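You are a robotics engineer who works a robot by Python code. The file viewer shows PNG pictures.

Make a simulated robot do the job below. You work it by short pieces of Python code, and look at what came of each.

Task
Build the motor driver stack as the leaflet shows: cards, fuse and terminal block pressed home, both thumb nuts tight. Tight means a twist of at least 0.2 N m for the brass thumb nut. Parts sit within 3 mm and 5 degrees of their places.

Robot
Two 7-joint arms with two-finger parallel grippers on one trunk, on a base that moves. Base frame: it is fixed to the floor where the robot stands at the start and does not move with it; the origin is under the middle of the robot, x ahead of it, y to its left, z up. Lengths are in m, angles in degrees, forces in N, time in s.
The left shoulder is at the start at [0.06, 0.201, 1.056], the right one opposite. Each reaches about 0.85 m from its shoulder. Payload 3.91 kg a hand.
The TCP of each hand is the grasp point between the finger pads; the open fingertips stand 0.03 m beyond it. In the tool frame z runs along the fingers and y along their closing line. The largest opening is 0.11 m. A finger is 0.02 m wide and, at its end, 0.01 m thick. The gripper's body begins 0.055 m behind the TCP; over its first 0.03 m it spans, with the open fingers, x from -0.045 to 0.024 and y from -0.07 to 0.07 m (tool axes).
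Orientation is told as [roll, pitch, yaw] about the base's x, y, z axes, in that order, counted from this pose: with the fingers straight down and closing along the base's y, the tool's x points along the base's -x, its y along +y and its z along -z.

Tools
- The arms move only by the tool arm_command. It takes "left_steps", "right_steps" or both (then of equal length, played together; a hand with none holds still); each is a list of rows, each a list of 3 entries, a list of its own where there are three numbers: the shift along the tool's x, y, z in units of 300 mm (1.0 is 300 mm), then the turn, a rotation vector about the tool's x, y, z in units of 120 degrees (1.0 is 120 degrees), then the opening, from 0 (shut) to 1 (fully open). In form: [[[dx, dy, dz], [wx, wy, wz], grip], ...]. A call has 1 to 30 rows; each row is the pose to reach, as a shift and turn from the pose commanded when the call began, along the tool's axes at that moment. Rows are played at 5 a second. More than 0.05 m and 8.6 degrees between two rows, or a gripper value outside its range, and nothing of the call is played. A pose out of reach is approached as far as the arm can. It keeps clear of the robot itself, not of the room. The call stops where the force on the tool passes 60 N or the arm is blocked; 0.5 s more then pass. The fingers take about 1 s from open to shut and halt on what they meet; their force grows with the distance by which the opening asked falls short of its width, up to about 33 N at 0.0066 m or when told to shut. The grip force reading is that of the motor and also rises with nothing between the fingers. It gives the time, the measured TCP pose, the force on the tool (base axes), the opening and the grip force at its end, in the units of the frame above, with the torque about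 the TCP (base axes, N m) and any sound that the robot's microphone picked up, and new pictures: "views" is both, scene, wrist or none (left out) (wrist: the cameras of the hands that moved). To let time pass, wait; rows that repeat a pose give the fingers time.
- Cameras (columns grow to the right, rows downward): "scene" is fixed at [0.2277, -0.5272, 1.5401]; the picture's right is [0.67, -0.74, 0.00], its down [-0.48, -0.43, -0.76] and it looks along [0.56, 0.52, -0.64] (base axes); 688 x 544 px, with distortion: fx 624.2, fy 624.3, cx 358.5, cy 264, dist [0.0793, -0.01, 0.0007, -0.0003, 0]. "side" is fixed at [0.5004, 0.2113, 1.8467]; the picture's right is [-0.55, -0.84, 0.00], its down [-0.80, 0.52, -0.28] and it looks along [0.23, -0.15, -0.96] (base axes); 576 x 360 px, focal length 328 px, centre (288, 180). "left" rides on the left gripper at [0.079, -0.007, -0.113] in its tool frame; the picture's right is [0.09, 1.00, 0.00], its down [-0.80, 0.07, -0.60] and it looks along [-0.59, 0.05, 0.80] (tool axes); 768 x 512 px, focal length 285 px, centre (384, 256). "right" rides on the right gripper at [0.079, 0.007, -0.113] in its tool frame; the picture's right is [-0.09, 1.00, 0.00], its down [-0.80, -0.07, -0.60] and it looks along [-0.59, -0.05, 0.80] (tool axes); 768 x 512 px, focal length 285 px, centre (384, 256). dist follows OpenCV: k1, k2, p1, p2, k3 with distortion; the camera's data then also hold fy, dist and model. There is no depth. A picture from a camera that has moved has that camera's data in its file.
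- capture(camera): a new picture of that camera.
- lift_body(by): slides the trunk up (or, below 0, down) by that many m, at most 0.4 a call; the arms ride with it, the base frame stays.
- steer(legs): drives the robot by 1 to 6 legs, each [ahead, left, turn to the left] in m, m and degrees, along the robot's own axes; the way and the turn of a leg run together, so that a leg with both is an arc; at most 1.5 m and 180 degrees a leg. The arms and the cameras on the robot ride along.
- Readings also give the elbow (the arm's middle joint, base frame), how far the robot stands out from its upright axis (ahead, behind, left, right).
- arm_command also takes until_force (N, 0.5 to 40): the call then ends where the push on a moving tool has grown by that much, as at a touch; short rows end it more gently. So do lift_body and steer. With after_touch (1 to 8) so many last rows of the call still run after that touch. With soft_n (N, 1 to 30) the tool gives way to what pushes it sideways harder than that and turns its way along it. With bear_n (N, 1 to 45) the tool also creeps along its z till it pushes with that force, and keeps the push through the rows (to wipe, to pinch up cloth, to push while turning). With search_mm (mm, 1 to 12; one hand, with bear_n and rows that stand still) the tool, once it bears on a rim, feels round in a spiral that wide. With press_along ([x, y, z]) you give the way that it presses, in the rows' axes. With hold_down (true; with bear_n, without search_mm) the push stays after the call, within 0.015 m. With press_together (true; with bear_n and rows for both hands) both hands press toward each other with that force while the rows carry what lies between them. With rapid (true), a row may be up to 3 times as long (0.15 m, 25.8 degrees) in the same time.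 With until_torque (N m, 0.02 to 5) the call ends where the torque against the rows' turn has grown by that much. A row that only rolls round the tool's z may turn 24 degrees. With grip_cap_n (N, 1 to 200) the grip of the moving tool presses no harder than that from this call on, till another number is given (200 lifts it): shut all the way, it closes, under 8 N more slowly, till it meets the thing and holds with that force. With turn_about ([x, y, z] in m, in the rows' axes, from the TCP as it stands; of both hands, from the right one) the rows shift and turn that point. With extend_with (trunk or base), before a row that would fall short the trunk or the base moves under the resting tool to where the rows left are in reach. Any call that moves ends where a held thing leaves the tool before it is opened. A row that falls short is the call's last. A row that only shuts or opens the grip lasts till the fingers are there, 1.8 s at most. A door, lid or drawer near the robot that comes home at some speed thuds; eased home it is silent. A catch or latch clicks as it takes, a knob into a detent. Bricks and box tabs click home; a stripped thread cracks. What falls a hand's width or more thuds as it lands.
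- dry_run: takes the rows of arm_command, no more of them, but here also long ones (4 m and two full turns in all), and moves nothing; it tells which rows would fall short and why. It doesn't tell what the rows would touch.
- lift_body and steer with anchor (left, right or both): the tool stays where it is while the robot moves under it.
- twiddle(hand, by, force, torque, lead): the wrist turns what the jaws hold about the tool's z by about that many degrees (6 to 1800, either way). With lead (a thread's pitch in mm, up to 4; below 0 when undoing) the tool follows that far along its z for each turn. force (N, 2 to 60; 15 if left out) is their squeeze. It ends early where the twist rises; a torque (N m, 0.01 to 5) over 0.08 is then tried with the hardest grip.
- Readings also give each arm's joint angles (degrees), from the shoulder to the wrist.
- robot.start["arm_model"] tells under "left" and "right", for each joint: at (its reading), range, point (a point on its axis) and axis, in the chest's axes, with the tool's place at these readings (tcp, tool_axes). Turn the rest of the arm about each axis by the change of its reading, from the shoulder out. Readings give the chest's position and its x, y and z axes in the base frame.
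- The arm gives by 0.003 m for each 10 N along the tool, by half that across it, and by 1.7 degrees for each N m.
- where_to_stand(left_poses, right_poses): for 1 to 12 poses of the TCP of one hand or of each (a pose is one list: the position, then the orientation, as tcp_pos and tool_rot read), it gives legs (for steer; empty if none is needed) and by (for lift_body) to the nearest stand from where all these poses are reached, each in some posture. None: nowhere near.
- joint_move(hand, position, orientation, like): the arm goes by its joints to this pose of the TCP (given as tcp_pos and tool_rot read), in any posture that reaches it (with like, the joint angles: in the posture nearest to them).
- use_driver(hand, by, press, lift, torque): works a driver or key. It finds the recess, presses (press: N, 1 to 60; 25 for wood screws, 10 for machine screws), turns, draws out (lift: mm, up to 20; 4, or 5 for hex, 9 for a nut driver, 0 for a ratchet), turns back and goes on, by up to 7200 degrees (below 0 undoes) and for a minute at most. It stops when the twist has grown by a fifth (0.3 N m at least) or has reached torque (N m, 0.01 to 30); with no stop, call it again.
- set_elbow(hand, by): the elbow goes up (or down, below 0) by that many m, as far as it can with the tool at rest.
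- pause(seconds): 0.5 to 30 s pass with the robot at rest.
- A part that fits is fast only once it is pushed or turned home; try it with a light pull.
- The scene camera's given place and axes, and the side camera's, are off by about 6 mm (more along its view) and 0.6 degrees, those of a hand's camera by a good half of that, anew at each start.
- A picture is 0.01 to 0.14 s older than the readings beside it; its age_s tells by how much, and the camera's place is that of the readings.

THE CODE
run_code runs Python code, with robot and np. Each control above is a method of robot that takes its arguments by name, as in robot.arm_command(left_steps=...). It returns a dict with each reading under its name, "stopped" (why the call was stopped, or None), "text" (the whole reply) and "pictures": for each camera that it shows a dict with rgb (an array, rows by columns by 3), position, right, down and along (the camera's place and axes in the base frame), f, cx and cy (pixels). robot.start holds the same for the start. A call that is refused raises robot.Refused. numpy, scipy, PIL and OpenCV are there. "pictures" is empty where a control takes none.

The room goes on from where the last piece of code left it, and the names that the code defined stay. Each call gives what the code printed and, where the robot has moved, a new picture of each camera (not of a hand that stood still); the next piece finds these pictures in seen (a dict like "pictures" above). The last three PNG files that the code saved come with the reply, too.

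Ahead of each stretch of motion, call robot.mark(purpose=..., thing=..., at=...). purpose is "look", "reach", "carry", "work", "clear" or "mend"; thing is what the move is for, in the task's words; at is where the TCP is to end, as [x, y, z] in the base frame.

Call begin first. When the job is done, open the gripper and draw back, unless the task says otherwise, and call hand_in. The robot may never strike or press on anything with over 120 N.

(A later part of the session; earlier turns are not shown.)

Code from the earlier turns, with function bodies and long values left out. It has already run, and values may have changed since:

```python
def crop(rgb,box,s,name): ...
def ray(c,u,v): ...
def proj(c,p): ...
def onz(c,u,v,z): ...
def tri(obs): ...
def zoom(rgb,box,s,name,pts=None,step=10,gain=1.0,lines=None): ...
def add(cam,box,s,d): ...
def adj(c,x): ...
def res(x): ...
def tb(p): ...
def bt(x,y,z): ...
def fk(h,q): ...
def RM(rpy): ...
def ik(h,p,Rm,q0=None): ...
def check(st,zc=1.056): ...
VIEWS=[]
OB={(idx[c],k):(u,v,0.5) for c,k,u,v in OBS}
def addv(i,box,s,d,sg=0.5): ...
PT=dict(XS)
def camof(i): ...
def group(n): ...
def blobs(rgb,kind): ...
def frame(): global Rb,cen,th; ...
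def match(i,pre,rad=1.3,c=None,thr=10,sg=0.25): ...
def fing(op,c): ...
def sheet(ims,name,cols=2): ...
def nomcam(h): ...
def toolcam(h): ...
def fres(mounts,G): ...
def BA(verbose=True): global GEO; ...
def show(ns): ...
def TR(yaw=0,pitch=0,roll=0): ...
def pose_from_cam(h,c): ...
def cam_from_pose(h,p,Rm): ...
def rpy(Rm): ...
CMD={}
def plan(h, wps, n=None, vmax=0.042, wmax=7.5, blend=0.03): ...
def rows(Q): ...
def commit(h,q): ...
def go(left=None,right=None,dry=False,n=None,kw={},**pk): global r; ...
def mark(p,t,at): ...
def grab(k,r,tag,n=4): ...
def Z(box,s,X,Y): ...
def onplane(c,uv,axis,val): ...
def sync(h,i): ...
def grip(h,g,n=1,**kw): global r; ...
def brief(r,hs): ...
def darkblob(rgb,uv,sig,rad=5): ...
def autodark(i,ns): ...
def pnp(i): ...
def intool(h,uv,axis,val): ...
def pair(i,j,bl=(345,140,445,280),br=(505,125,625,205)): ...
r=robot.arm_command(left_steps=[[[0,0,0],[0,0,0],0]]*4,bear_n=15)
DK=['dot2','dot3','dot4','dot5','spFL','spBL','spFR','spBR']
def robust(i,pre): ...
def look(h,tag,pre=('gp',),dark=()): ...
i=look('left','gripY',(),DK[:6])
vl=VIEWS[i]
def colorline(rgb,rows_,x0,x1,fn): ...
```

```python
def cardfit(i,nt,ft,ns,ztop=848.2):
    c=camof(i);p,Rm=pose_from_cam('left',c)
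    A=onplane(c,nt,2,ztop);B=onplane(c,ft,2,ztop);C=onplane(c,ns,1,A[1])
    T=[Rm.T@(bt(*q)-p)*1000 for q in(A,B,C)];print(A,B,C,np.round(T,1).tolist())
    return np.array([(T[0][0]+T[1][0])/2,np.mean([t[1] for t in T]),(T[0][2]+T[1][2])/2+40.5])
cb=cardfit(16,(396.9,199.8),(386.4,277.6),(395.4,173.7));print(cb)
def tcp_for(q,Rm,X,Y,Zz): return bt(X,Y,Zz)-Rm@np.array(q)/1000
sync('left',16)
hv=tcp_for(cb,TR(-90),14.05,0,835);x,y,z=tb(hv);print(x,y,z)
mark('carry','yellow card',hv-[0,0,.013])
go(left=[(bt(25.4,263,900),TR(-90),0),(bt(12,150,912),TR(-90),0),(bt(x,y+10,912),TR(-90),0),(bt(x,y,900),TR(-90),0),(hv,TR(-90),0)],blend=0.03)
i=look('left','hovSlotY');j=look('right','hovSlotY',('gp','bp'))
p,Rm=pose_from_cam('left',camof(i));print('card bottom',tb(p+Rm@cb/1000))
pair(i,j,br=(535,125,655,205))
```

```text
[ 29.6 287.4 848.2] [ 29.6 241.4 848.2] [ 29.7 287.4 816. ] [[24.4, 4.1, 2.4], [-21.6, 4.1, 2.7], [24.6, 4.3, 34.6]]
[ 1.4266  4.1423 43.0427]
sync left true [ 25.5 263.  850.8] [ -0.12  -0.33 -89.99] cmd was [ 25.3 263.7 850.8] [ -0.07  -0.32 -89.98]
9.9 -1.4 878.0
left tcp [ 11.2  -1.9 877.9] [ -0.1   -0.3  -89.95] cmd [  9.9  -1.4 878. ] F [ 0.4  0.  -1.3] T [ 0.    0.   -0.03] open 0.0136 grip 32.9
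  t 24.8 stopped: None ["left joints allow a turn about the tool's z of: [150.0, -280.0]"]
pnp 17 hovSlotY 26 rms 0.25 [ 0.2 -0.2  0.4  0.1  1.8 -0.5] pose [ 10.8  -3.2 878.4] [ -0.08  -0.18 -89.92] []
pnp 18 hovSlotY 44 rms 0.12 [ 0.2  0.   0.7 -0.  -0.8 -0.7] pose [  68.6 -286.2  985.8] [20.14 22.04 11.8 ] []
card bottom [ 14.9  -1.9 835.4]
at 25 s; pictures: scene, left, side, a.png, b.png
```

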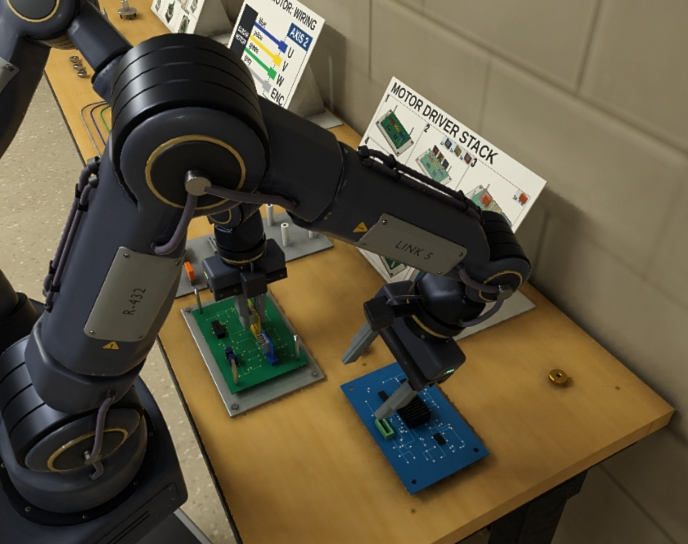

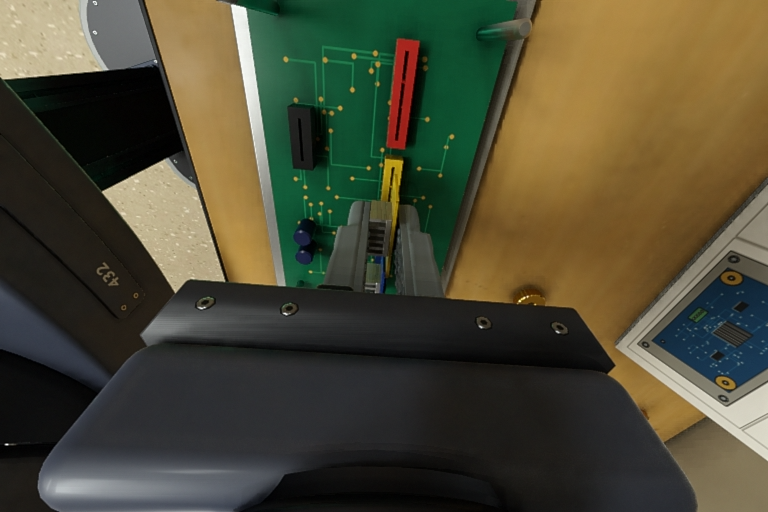

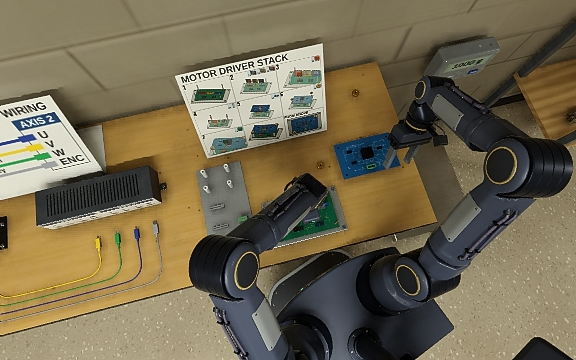

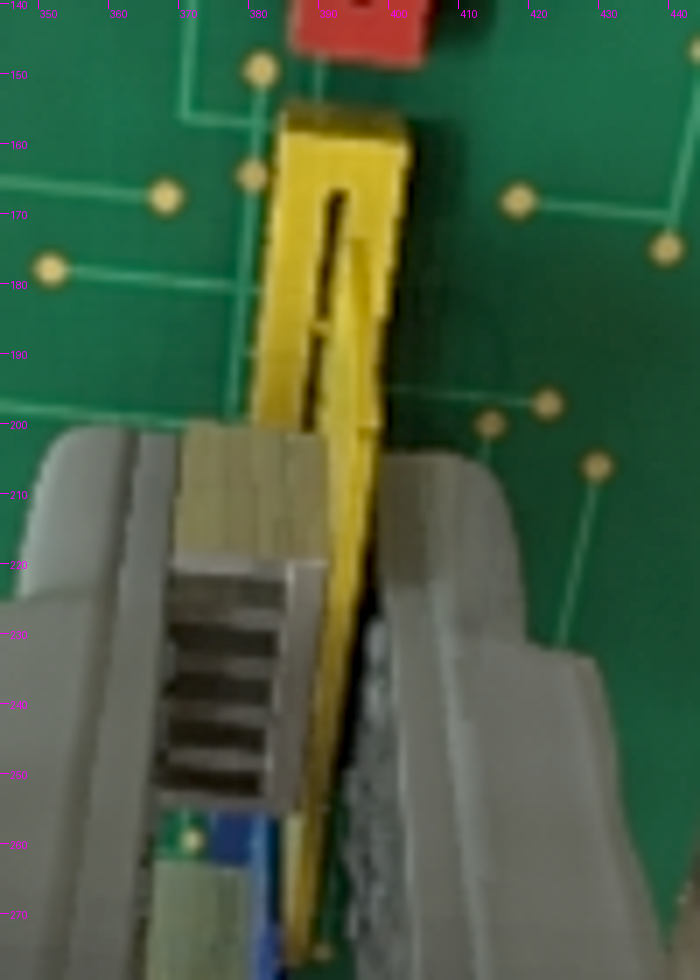

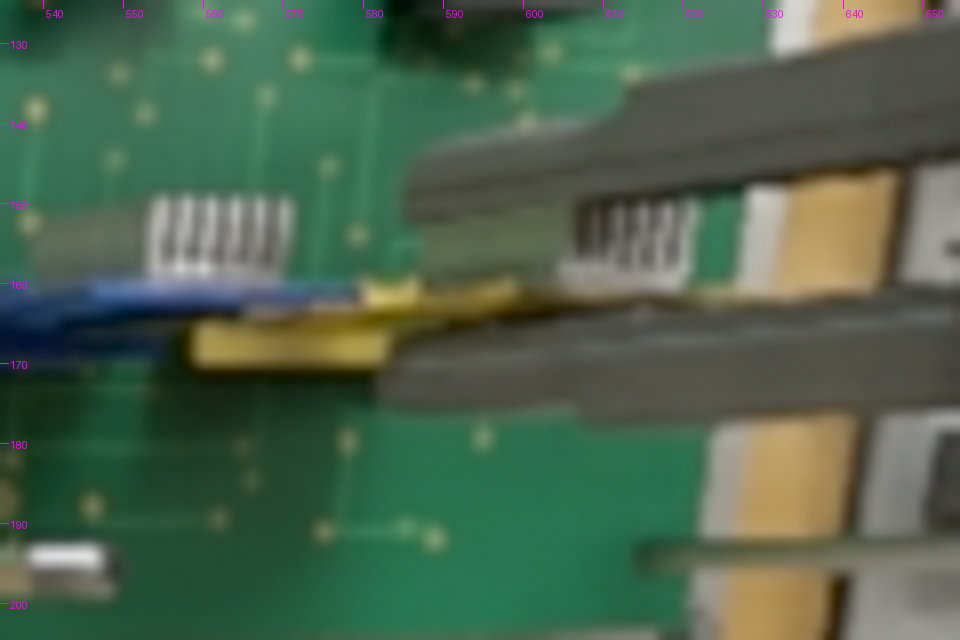

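```python
def lower(h,i,q,X,Y,zs,force,n=8):
    p,Rm=pose_from_cam(h,camof(i));CMD[h][0]=p;CMD[h][1]=Rm
    return go(**{h:[(tcp_for(q,Rm,X,Y,z),Rm,CMD[h][2]) for z in zs]},n=n,blend=0.002,kw=dict(until_force=force))
mark('work','yellow card',tcp_for(cb,TR(-90),14.05,0,822))
lower('left',17,cb,14.05,0,(832.5,817),8)
i=look('left','touchY');j=look('right','touchY',('gp','bp'))
p,Rm=pose_from_cam('left',camof(i));print('card bottom',tb(p+Rm@cb/1000))
pair(i,j,br=(535,125,655,205))
zoom(VIEWS[17]['rgb'],(270,0,550,180),5,'c.png',gain=1.7,pts=proj(camof(17),[PT[k] for k in PT]))
```

```text
left tcp [ 11.    0.6 864.2] [ -0.2   -0.5  -90.35] cmd [ 10.   -1.3 860.1] F [-3.1 -1.7 -0.8] T [-0.04  0.03  0.  ] open 0.0136 grip 33.0
  t 26.9 stopped: stopped in row 8 (left hand): the force on the tool changed by as much as was asked; the commanded pose now lies on the row's line, as far along as the tool got ["left joints allow a turn about the tool's z of: [150.0, -280.0]", 'heard: snap', "stopped in row 8 (left hand): the force on the tool changed by as much as was asked; the commanded pose now lies on the row's line, as far along as the tool got"]
pnp 19 touchY 25 rms 0.24 [-0.   0.5  0.6 -0.5  0.4  1.1] pose [  9.8  -1.4 864.8] [ -0.23  -0.36 -90.11] []
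pnp 20 touchY 44 rms 0.16 [ 0.2 -0.1  0.5 -0.3 -1.1 -0.3] pose [  68.5 -286.5  985.9] [20.13 22.03 11.76] []
card bottom [ 13.8  -0.2 821.8]
at 27 s; pictures: scene, left, side, a.png, b.png, c.png
```

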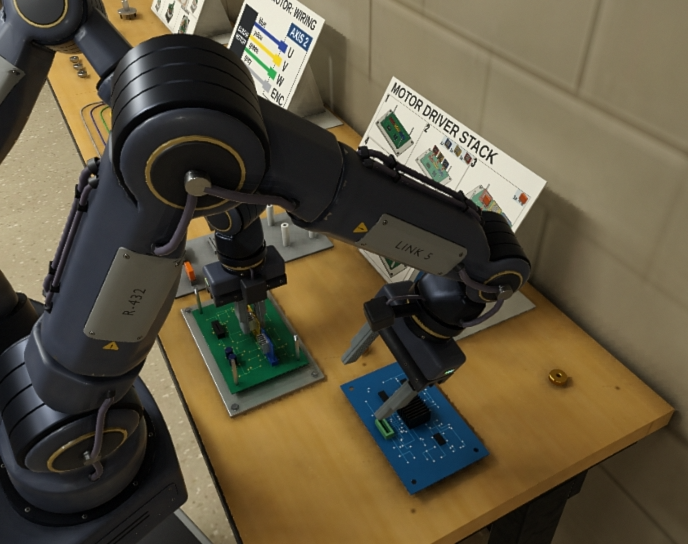

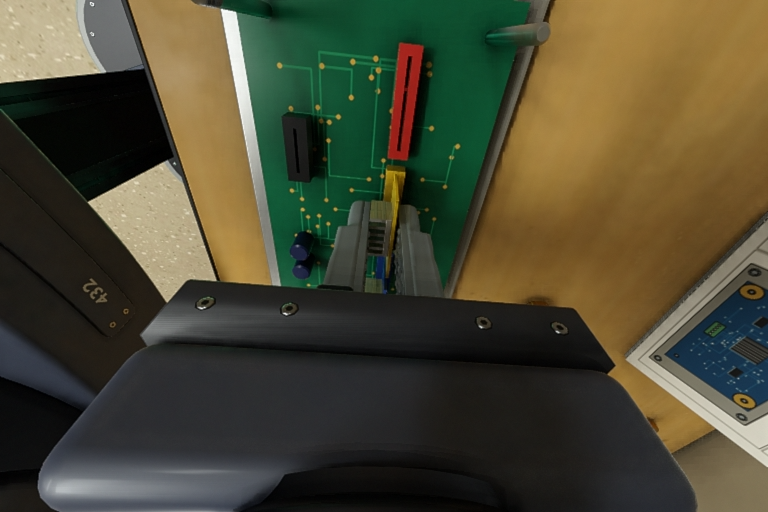

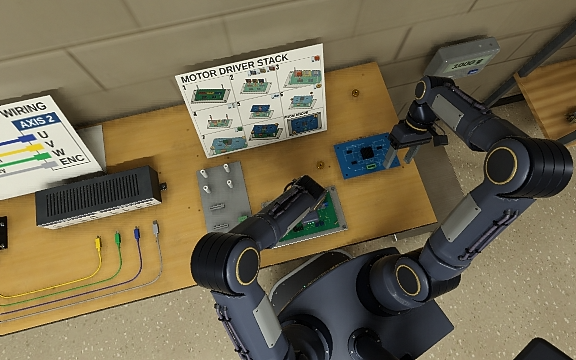

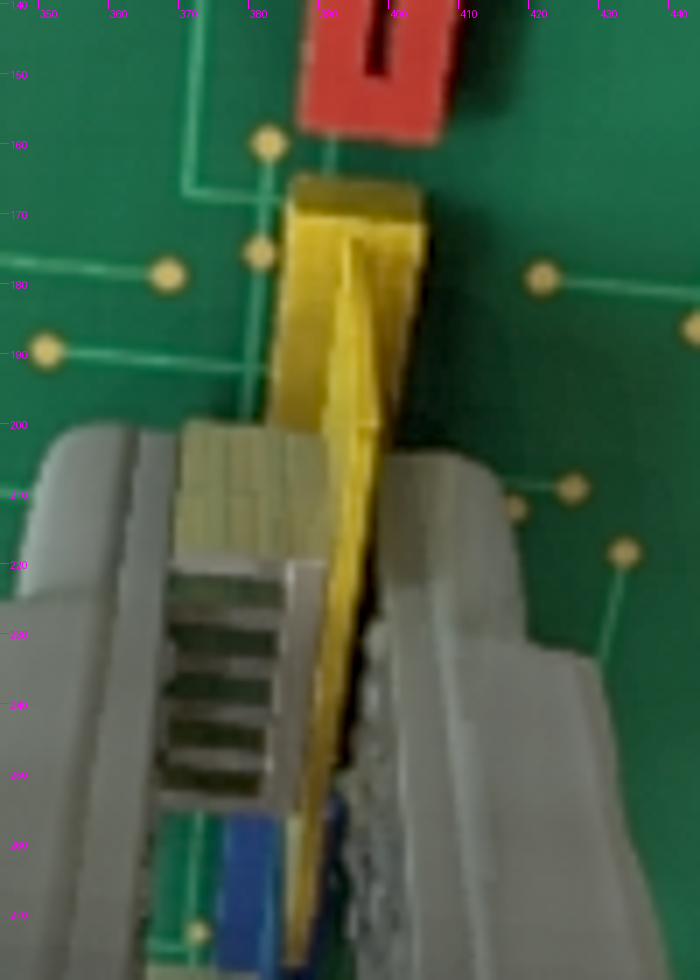

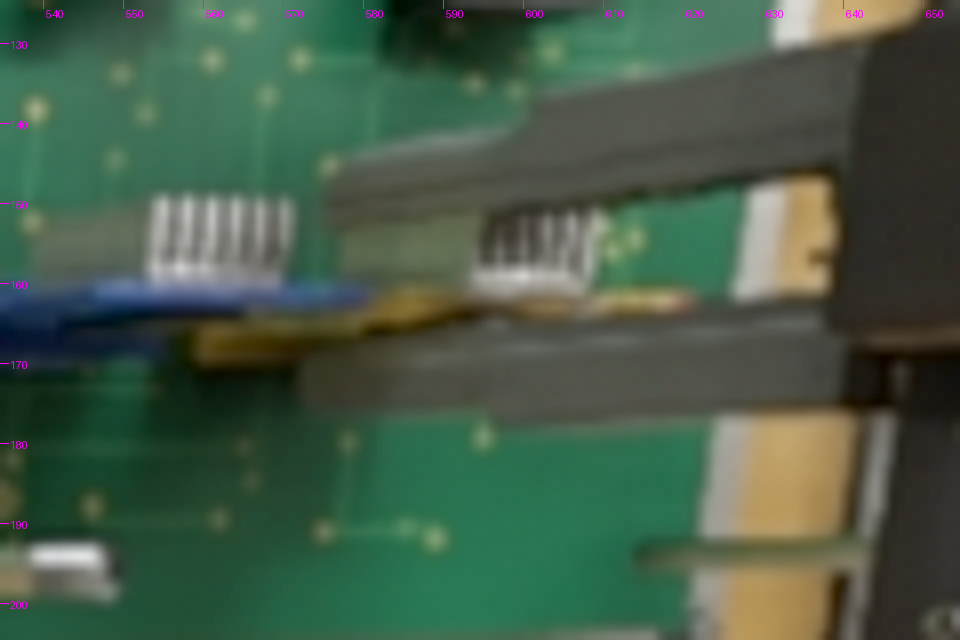

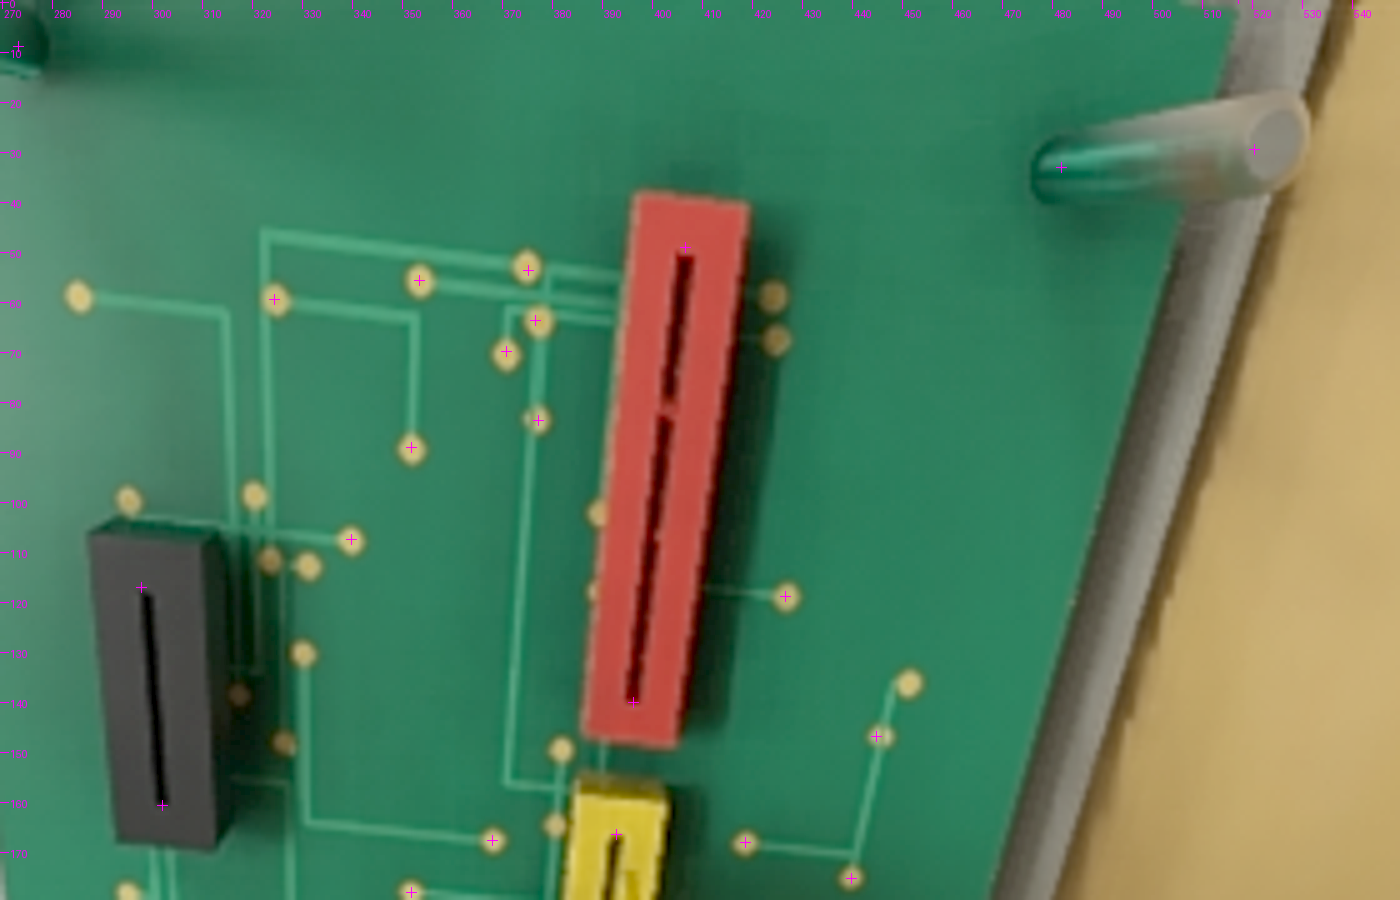

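```python
addv(17,(270,0),5,dict(redL=(685,254),redR=(633,702),yelL=(616,836),fuL=(146,592),fuR=(162,804),stBL=(1276,141),sbBL=(1058,172)),0.35)
sync('left',19)
mark('clear','yellow card',bt(9.8,-1.4,912))
grip('left',0.24)
mark('reach','red card',bt(-39.5,264.6,856))
go(left=[(bt(9.8,-1.4,912),TR(-90),0.24),(bt(5,110,918),TR(-90),0.25),(bt(-39.5,264.6,912),TR(-90),0.25),(bt(-39.5,264.6,856.5),TR(-90),0.24)],blend=0.04)
i=look('left','atR',(),DK[:5]);vl=VIEWS[i]
zoom(vl['rgb'],(310,150,470,310),6,'a.png',gain=1.3,pts=proj(camof(i),[PT[k] for k in PT]))
```

```text
sync left true [  9.8  -1.4 864.8] [ -0.23  -0.36 -90.11] cmd was [ 10.   -1.3 860.1] [ -0.08  -0.18 -89.92]
left tcp [ 10.7   2.2 865.1] [ -0.1    0.   -90.15] cmd [  9.8  -1.4 864.8] F [-0.2  0.3 -0.4] T [0.01 0.01 0.04] open 0.0265 grip 0.1
  t 27.6 stopped: None ["left joints allow a turn about the tool's z of: [150.0, -280.0]"]
left tcp [-40.7 267.1 858.2] [  0.4    0.4  -90.05] cmd [-39.5 264.6 856.5] F [-0.6 -0.2 -0.1] T [-0.   -0.02  0.02] open 0.0265 grip 0.1
  t 30.3 stopped: None ["left joints allow a turn about the tool's z of: [120.0, -330.0]"]
pnp 21 atR 3 rms 0.15 [-0.4  0.9  1.1 -0.6  0.2 -0.5] pose [-40.1 264.5 857.3] [  0.4    0.23 -90.03] []
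at 30 s; pictures: scene, left, side, a.png
```

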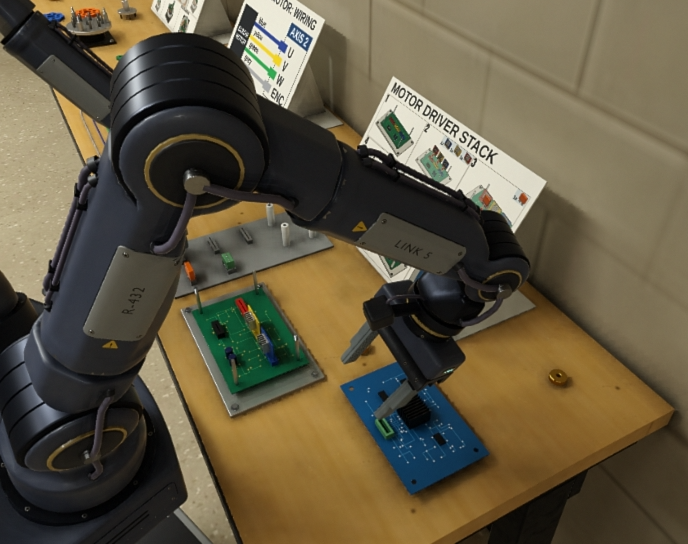

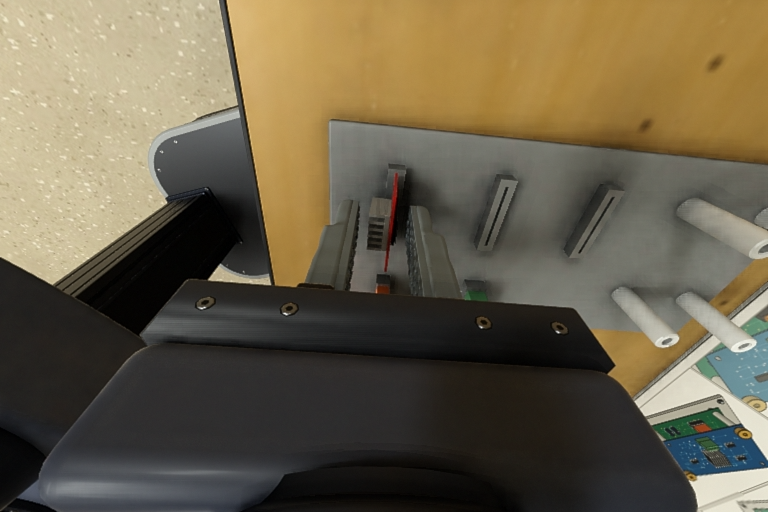

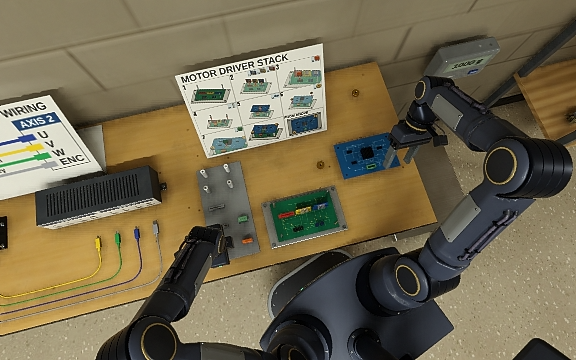

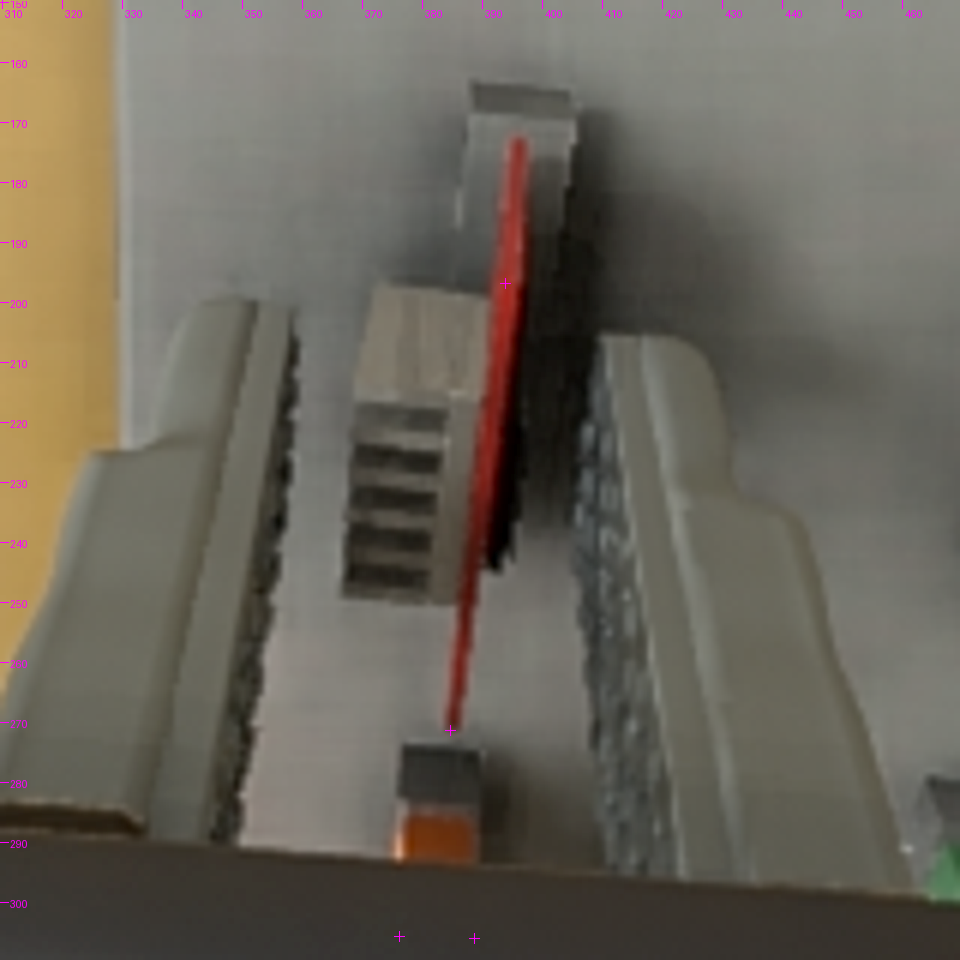

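```python
grip('left',0)
ig=look('left','gripR',(),DK[:5]+['spFR','spBR']);sync('left',ig)
cb=np.array([0.1,4.1,49.5])
hv=tcp_for(cb,TR(-90),14.05,54.9,835);x,y,z=tb(hv)
mark('carry','red card',hv-[0,0,.013])
go(left=[(bt(-40,264.5,905),TR(-90),0),(bt(5,170,915),TR(-90),0),(bt(x,y+12,912),TR(-90),0),(bt(x,y,902),TR(-90),0),(hv,TR(-90),0)],blend=0.03)
i=look('left','hovSlotR');j=look('right','hovSlotR',('gp','bp'))
sheet([zoom(VIEWS[k]['rgb'],(360,150,420,290),9,None,gain=1.3,step=5) for k in(ig,i)],'a.png');print(ig,i)
```

```text
left tcp [-39.7 266.6 857.8] [  0.4    0.4  -90.05] cmd [-39.5 264.6 856.5] F [ 0.8  0.3 -0.1] T [ 0.02 -0.05  0.03] open 0.0135 grip 32.8
  t 31.0 stopped: None ["left joints allow a turn about the tool's z of: [120.0, -330.0]"]
pnp 22 gripR 5 rms 0.37 [-0.1  0.4  0.8 -0.3  0.4 -0.3] pose [-39.4 265.1 858.1] [  0.32   0.27 -90.06] []
sync left true [-39.4 265.1 858.1] [  0.32   0.27 -90.06] cmd was [-39.5 264.6 856.5] [  0.   0. -90.]
left tcp [ 10.8  57.  882.7] [  0.     0.1  -89.65] cmd [ 10.   54.8 884.5] F [ 0.  -0.4  1.4] T [-0.   -0.02  0.  ] open 0.0135 grip 32.9
  t 33.2 stopped: None ["left joints allow a turn about the tool's z of: [150.0, -290.0]"]
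pnp 23 hovSlotR 15 rms 0.27 [-1.4 -0.2 -0.8 -0.1 -0.2 -0.7] pose [ 10.   55.1 883.6] [  0.03  -0.01 -89.54] []
pnp 24 hovSlotR 45 rms 0.12 [ 0.1  0.6 -0.  -0.5 -0.6 -0. ] pose [  68.6 -286.   986. ] [20.09 22.06 11.77] []
22 23
at 33 s; pictures: scene, left, side, a.png
```

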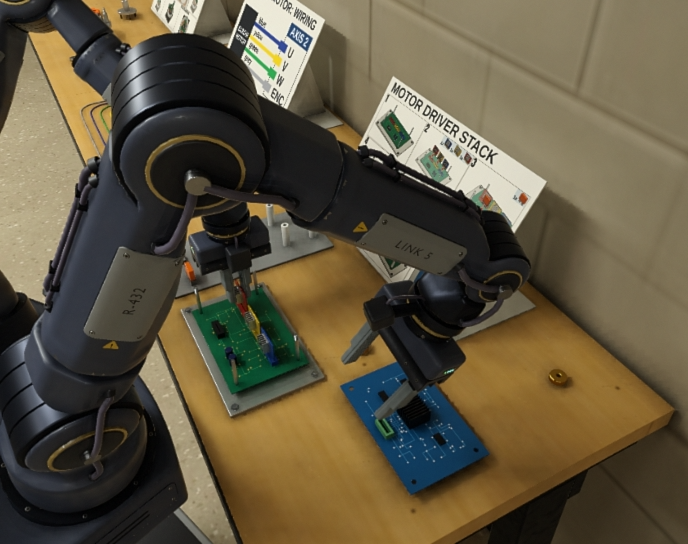

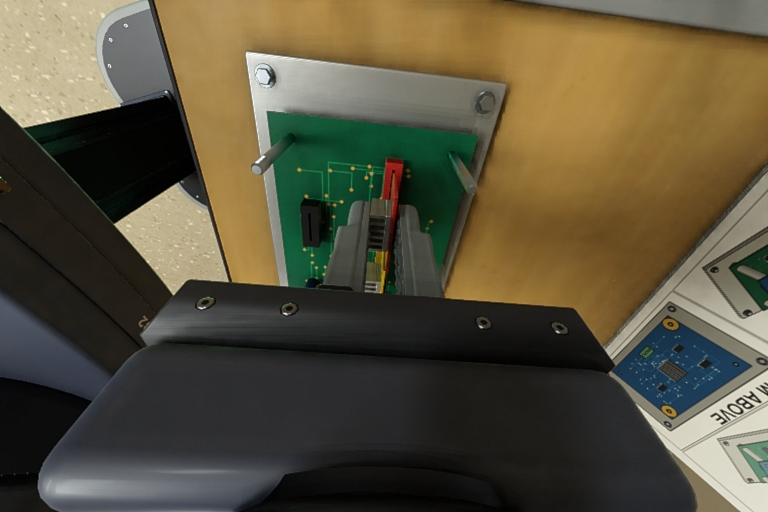

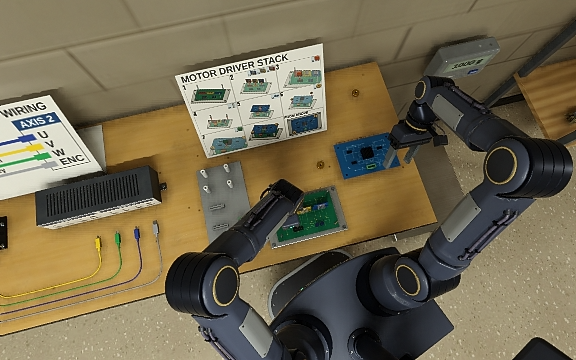

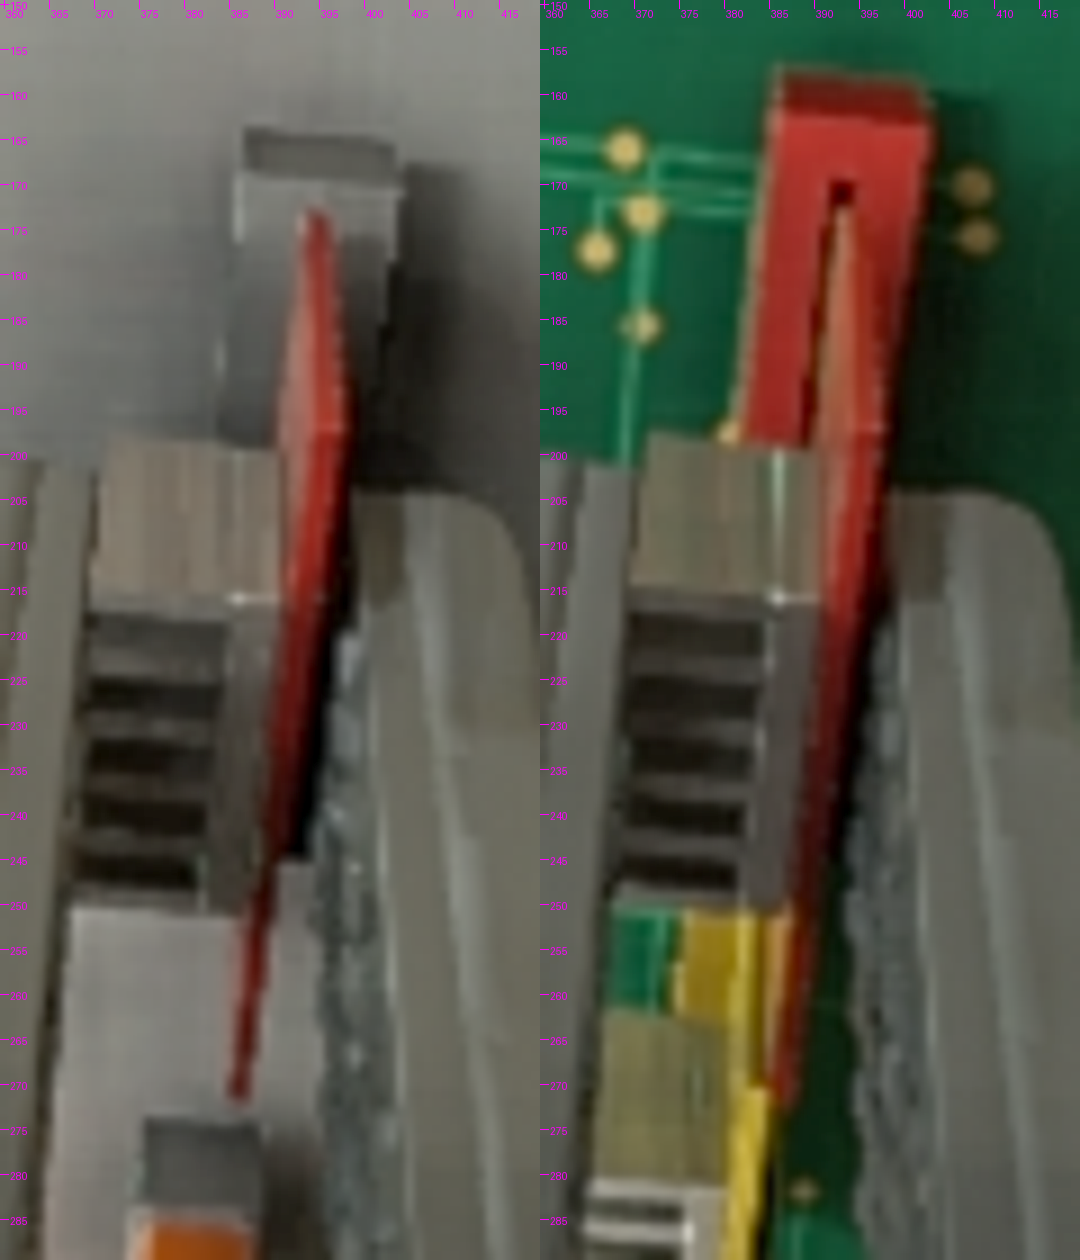

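```python
cb=cardfit(22,(396.2,197.0),(386.0,272.1),(394.6,172.8));print(cb)
p,Rm=pose_from_cam('left',camof(23));print('card bottom',tb(p+Rm@cb/1000))
sheet([zoom(VIEWS[23]['rgb'],b_,8,None,gain=1.5,pts=proj(camof(23),[PT[k] for k in PT])) for b_ in[(240,105,320,185),(425,122,505,202),(230,35,310,115),(445,65,525,145)]],'a.png')
sheet([zoom(VIEWS[k]['rgb'],b_,8,None,gain=1.5,pts=proj(camof(k),[PT[k] for k in PT])) for k,b_ in[(19,(185,0,285,50)),(19,(470,10,570,60)),(23,(280,190,380,260)),(23,(350,140,450,210))]],'b.png')
```

```text
[-35.  287.4 848.2] [-35.3 241.5 848.2] [-34.8 287.4 815.5] [[22.3, 4.3, 10.0], [-23.6, 4.0, 9.8], [22.2, 4.3, 42.7]]
[-0.644   4.2217 50.392 ]
card bottom [ 14.3  54.5 833.2]
at 33 s; pictures: a.png, b.png
```

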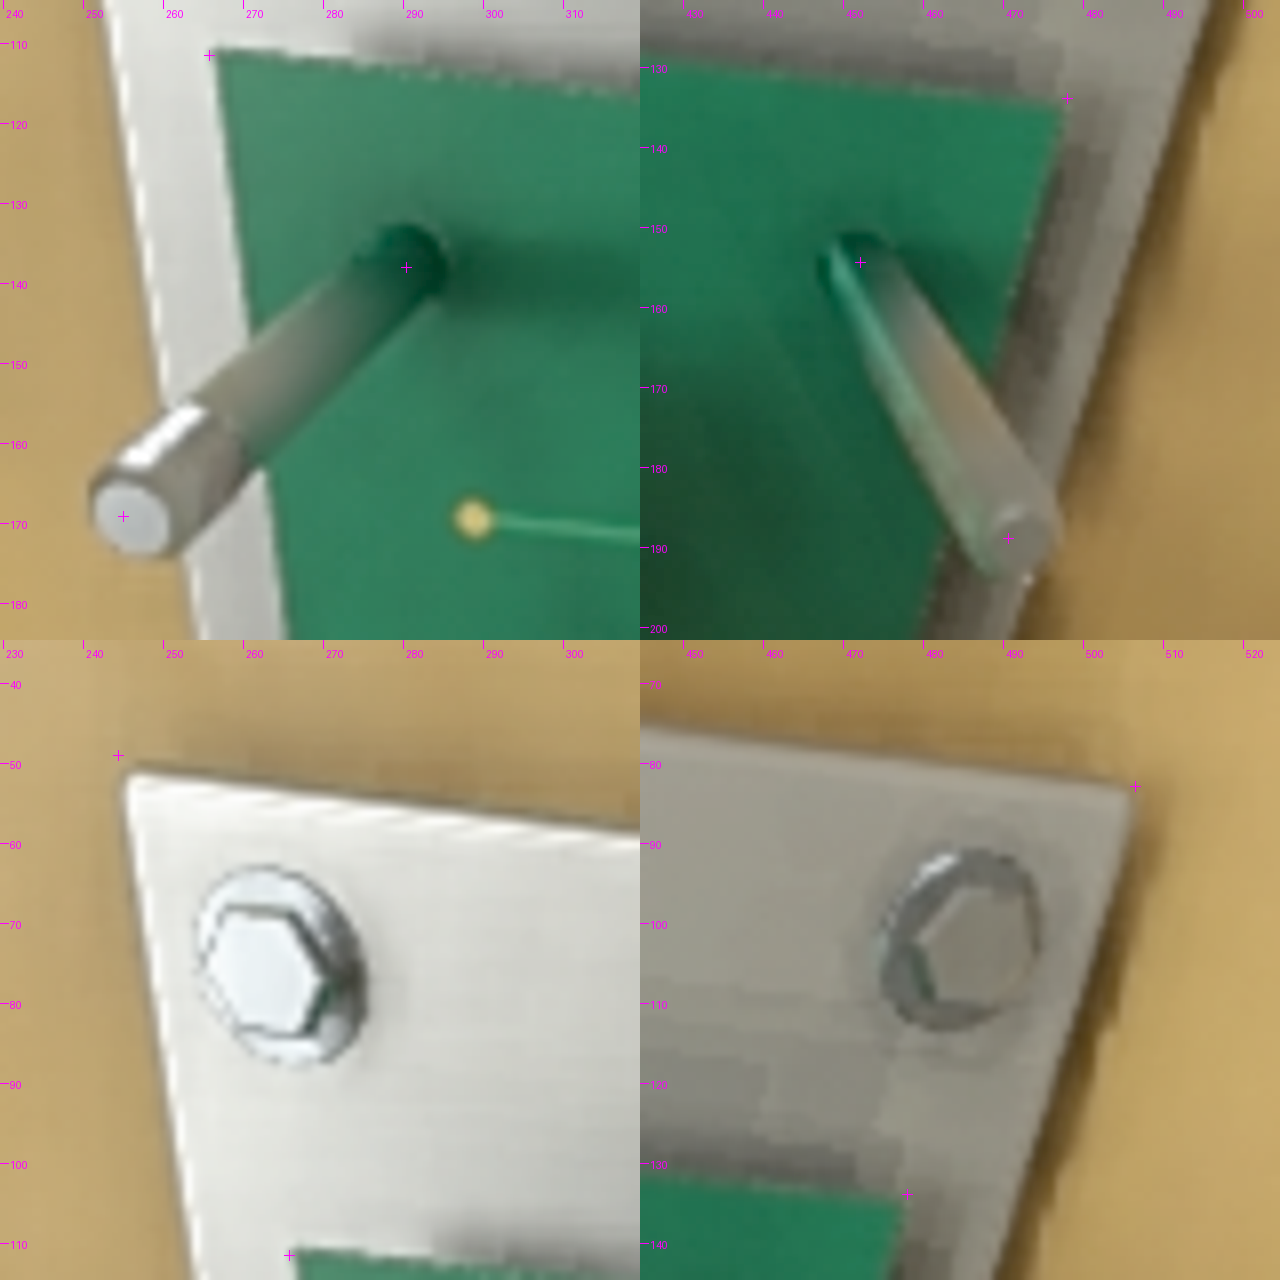

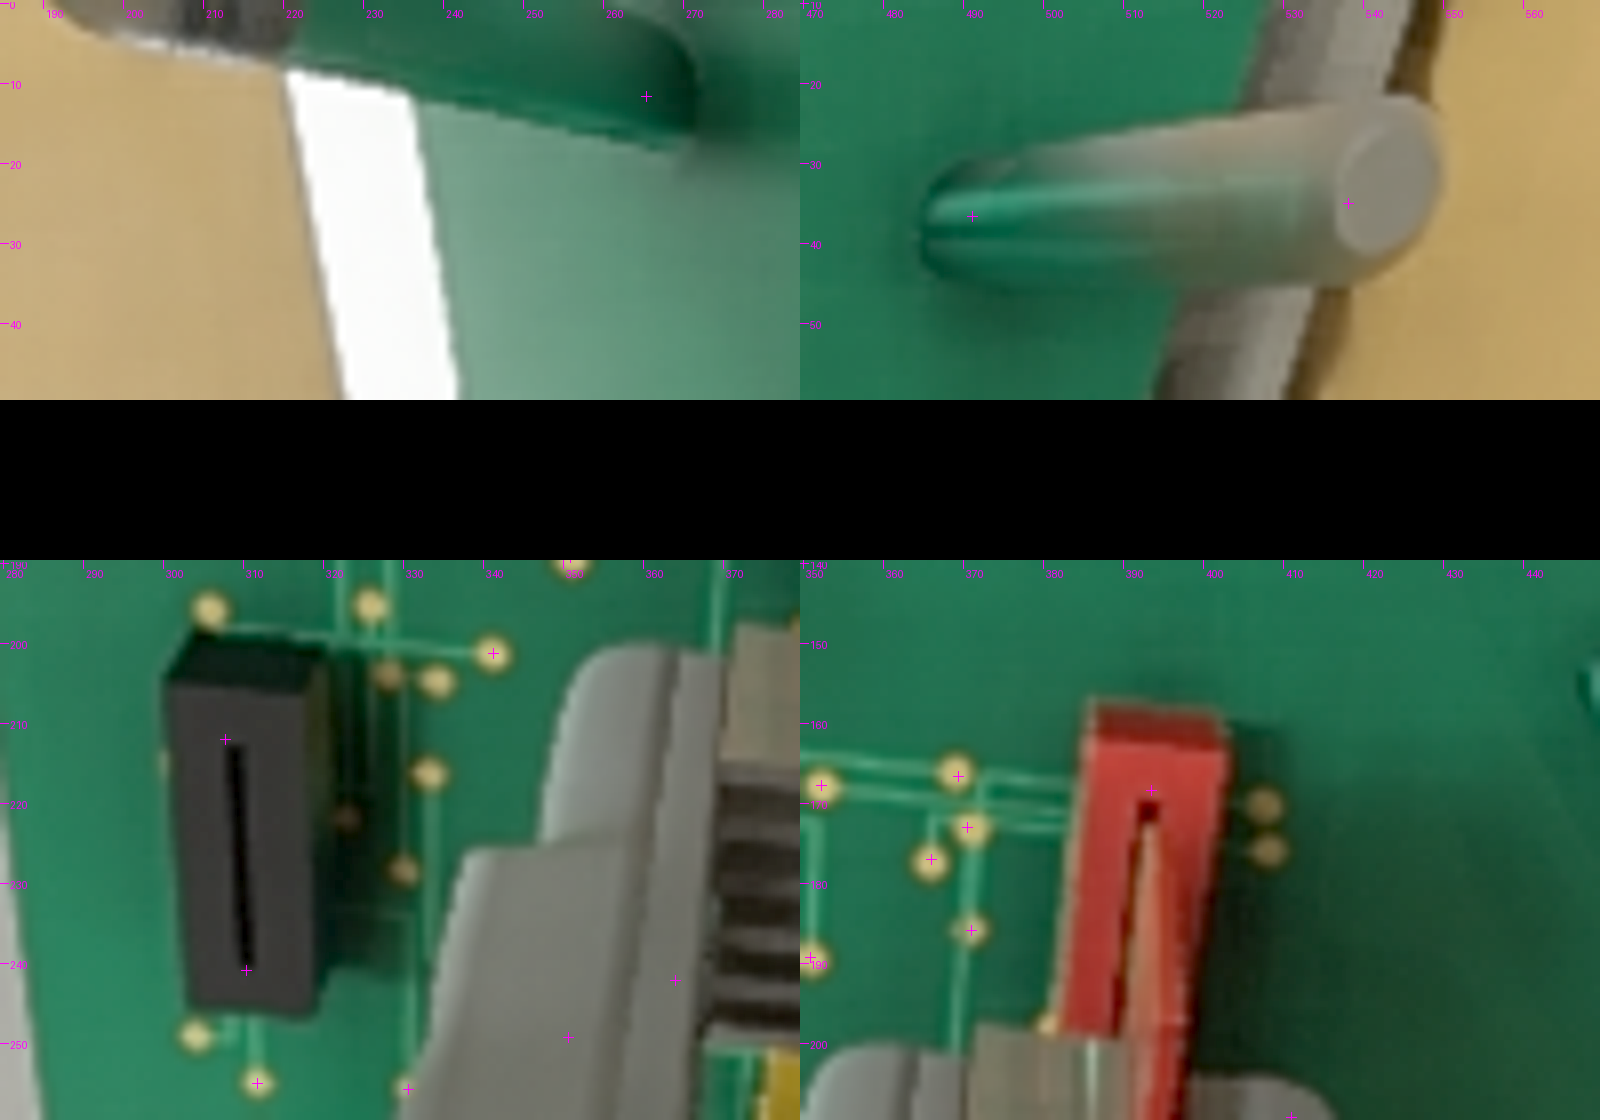

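```python
addv(23,(240,105),8,dict(gFL=(217,48),stFL=(132,520),sbFL=(407,265)),0.35)
addv(23,(425,122),8,dict(gBL=(1064-640,106),stBL=(1015-640,540),sbBL=(857-640,266)),0.4)
addv(19,(470,10),8,dict(stBL=(1381-800,190),sbBL=(968-800,224)),0.4)
addv(23,(280,190),8,dict(fuL=(234,744-560),fuR=(246,970-560)),0.35)
addv(23,(350,140),8,dict(redL=(1148-800,800-560)),0.35)
def lower(h,i,q,X,Y,zs,force,n=8,Rt=None):
    p,Rm=pose_from_cam(h,camof(i));CMD[h][0]=p;CMD[h][1]=Rm;Rt=Rm if Rt is None else Rt
    return go(**{h:[(tcp_for(q,Rt,X,Y,z),Rt,CMD[h][2]) for z in zs]},n=n,blend=0.002,kw=dict(until_force=force))
mark('work','red card',tcp_for(cb,TR(-90),14.05,54.9,822))
lower('left',23,cb,14.05,54.9,(831.5,817),8,n=7,Rt=TR(-89.8))
i=look('left','touchR');j=look('right','touchR',('gp','bp'))
p,Rm=pose_from_cam('left',camof(i));print('card bottom',tb(p+Rm@cb/1000))
pair(i,j,br=(565,125,685,205))
```

```text
left tcp [ 10.4  57.4 872.4] [ -0.3    0.2  -90.05] cmd [  9.8  55.5 867.4] F [-0.4 -0.4 -0.7] T [-0.02 -0.02 -0.01] open 0.0134 grip 33.7
  t 35.1 stopped: stopped in row 7 (left hand): the force on the tool changed by as much as was asked; the commanded pose now lies on the row's line, as far along as the tool got ["left joints allow a turn about the tool's z of: [150.0, -290.0]", 'heard: snap', "stopped in row 7 (left hand): the force on the tool changed by as much as was asked; the commanded pose now lies on the row's line, as far along as the tool got"]
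pnp 25 touchR 13 rms 0.29 [-0.3  1.1  0.8 -1.1  0.4 -0.5] pose [ 10.   55.4 871.9] [ -0.28   0.21 -90.05] []
pnp 26 touchR 45 rms 0.15 [-0.2  0.6  0.1 -0.6  0.1  0.1] pose [  68.7 -286.3  985.8] [20.14 22.06 11.79] []
card bottom [ 13.9  55.  821.5]
at 35 s; pictures: scene, left, side, a.png, b.png
```

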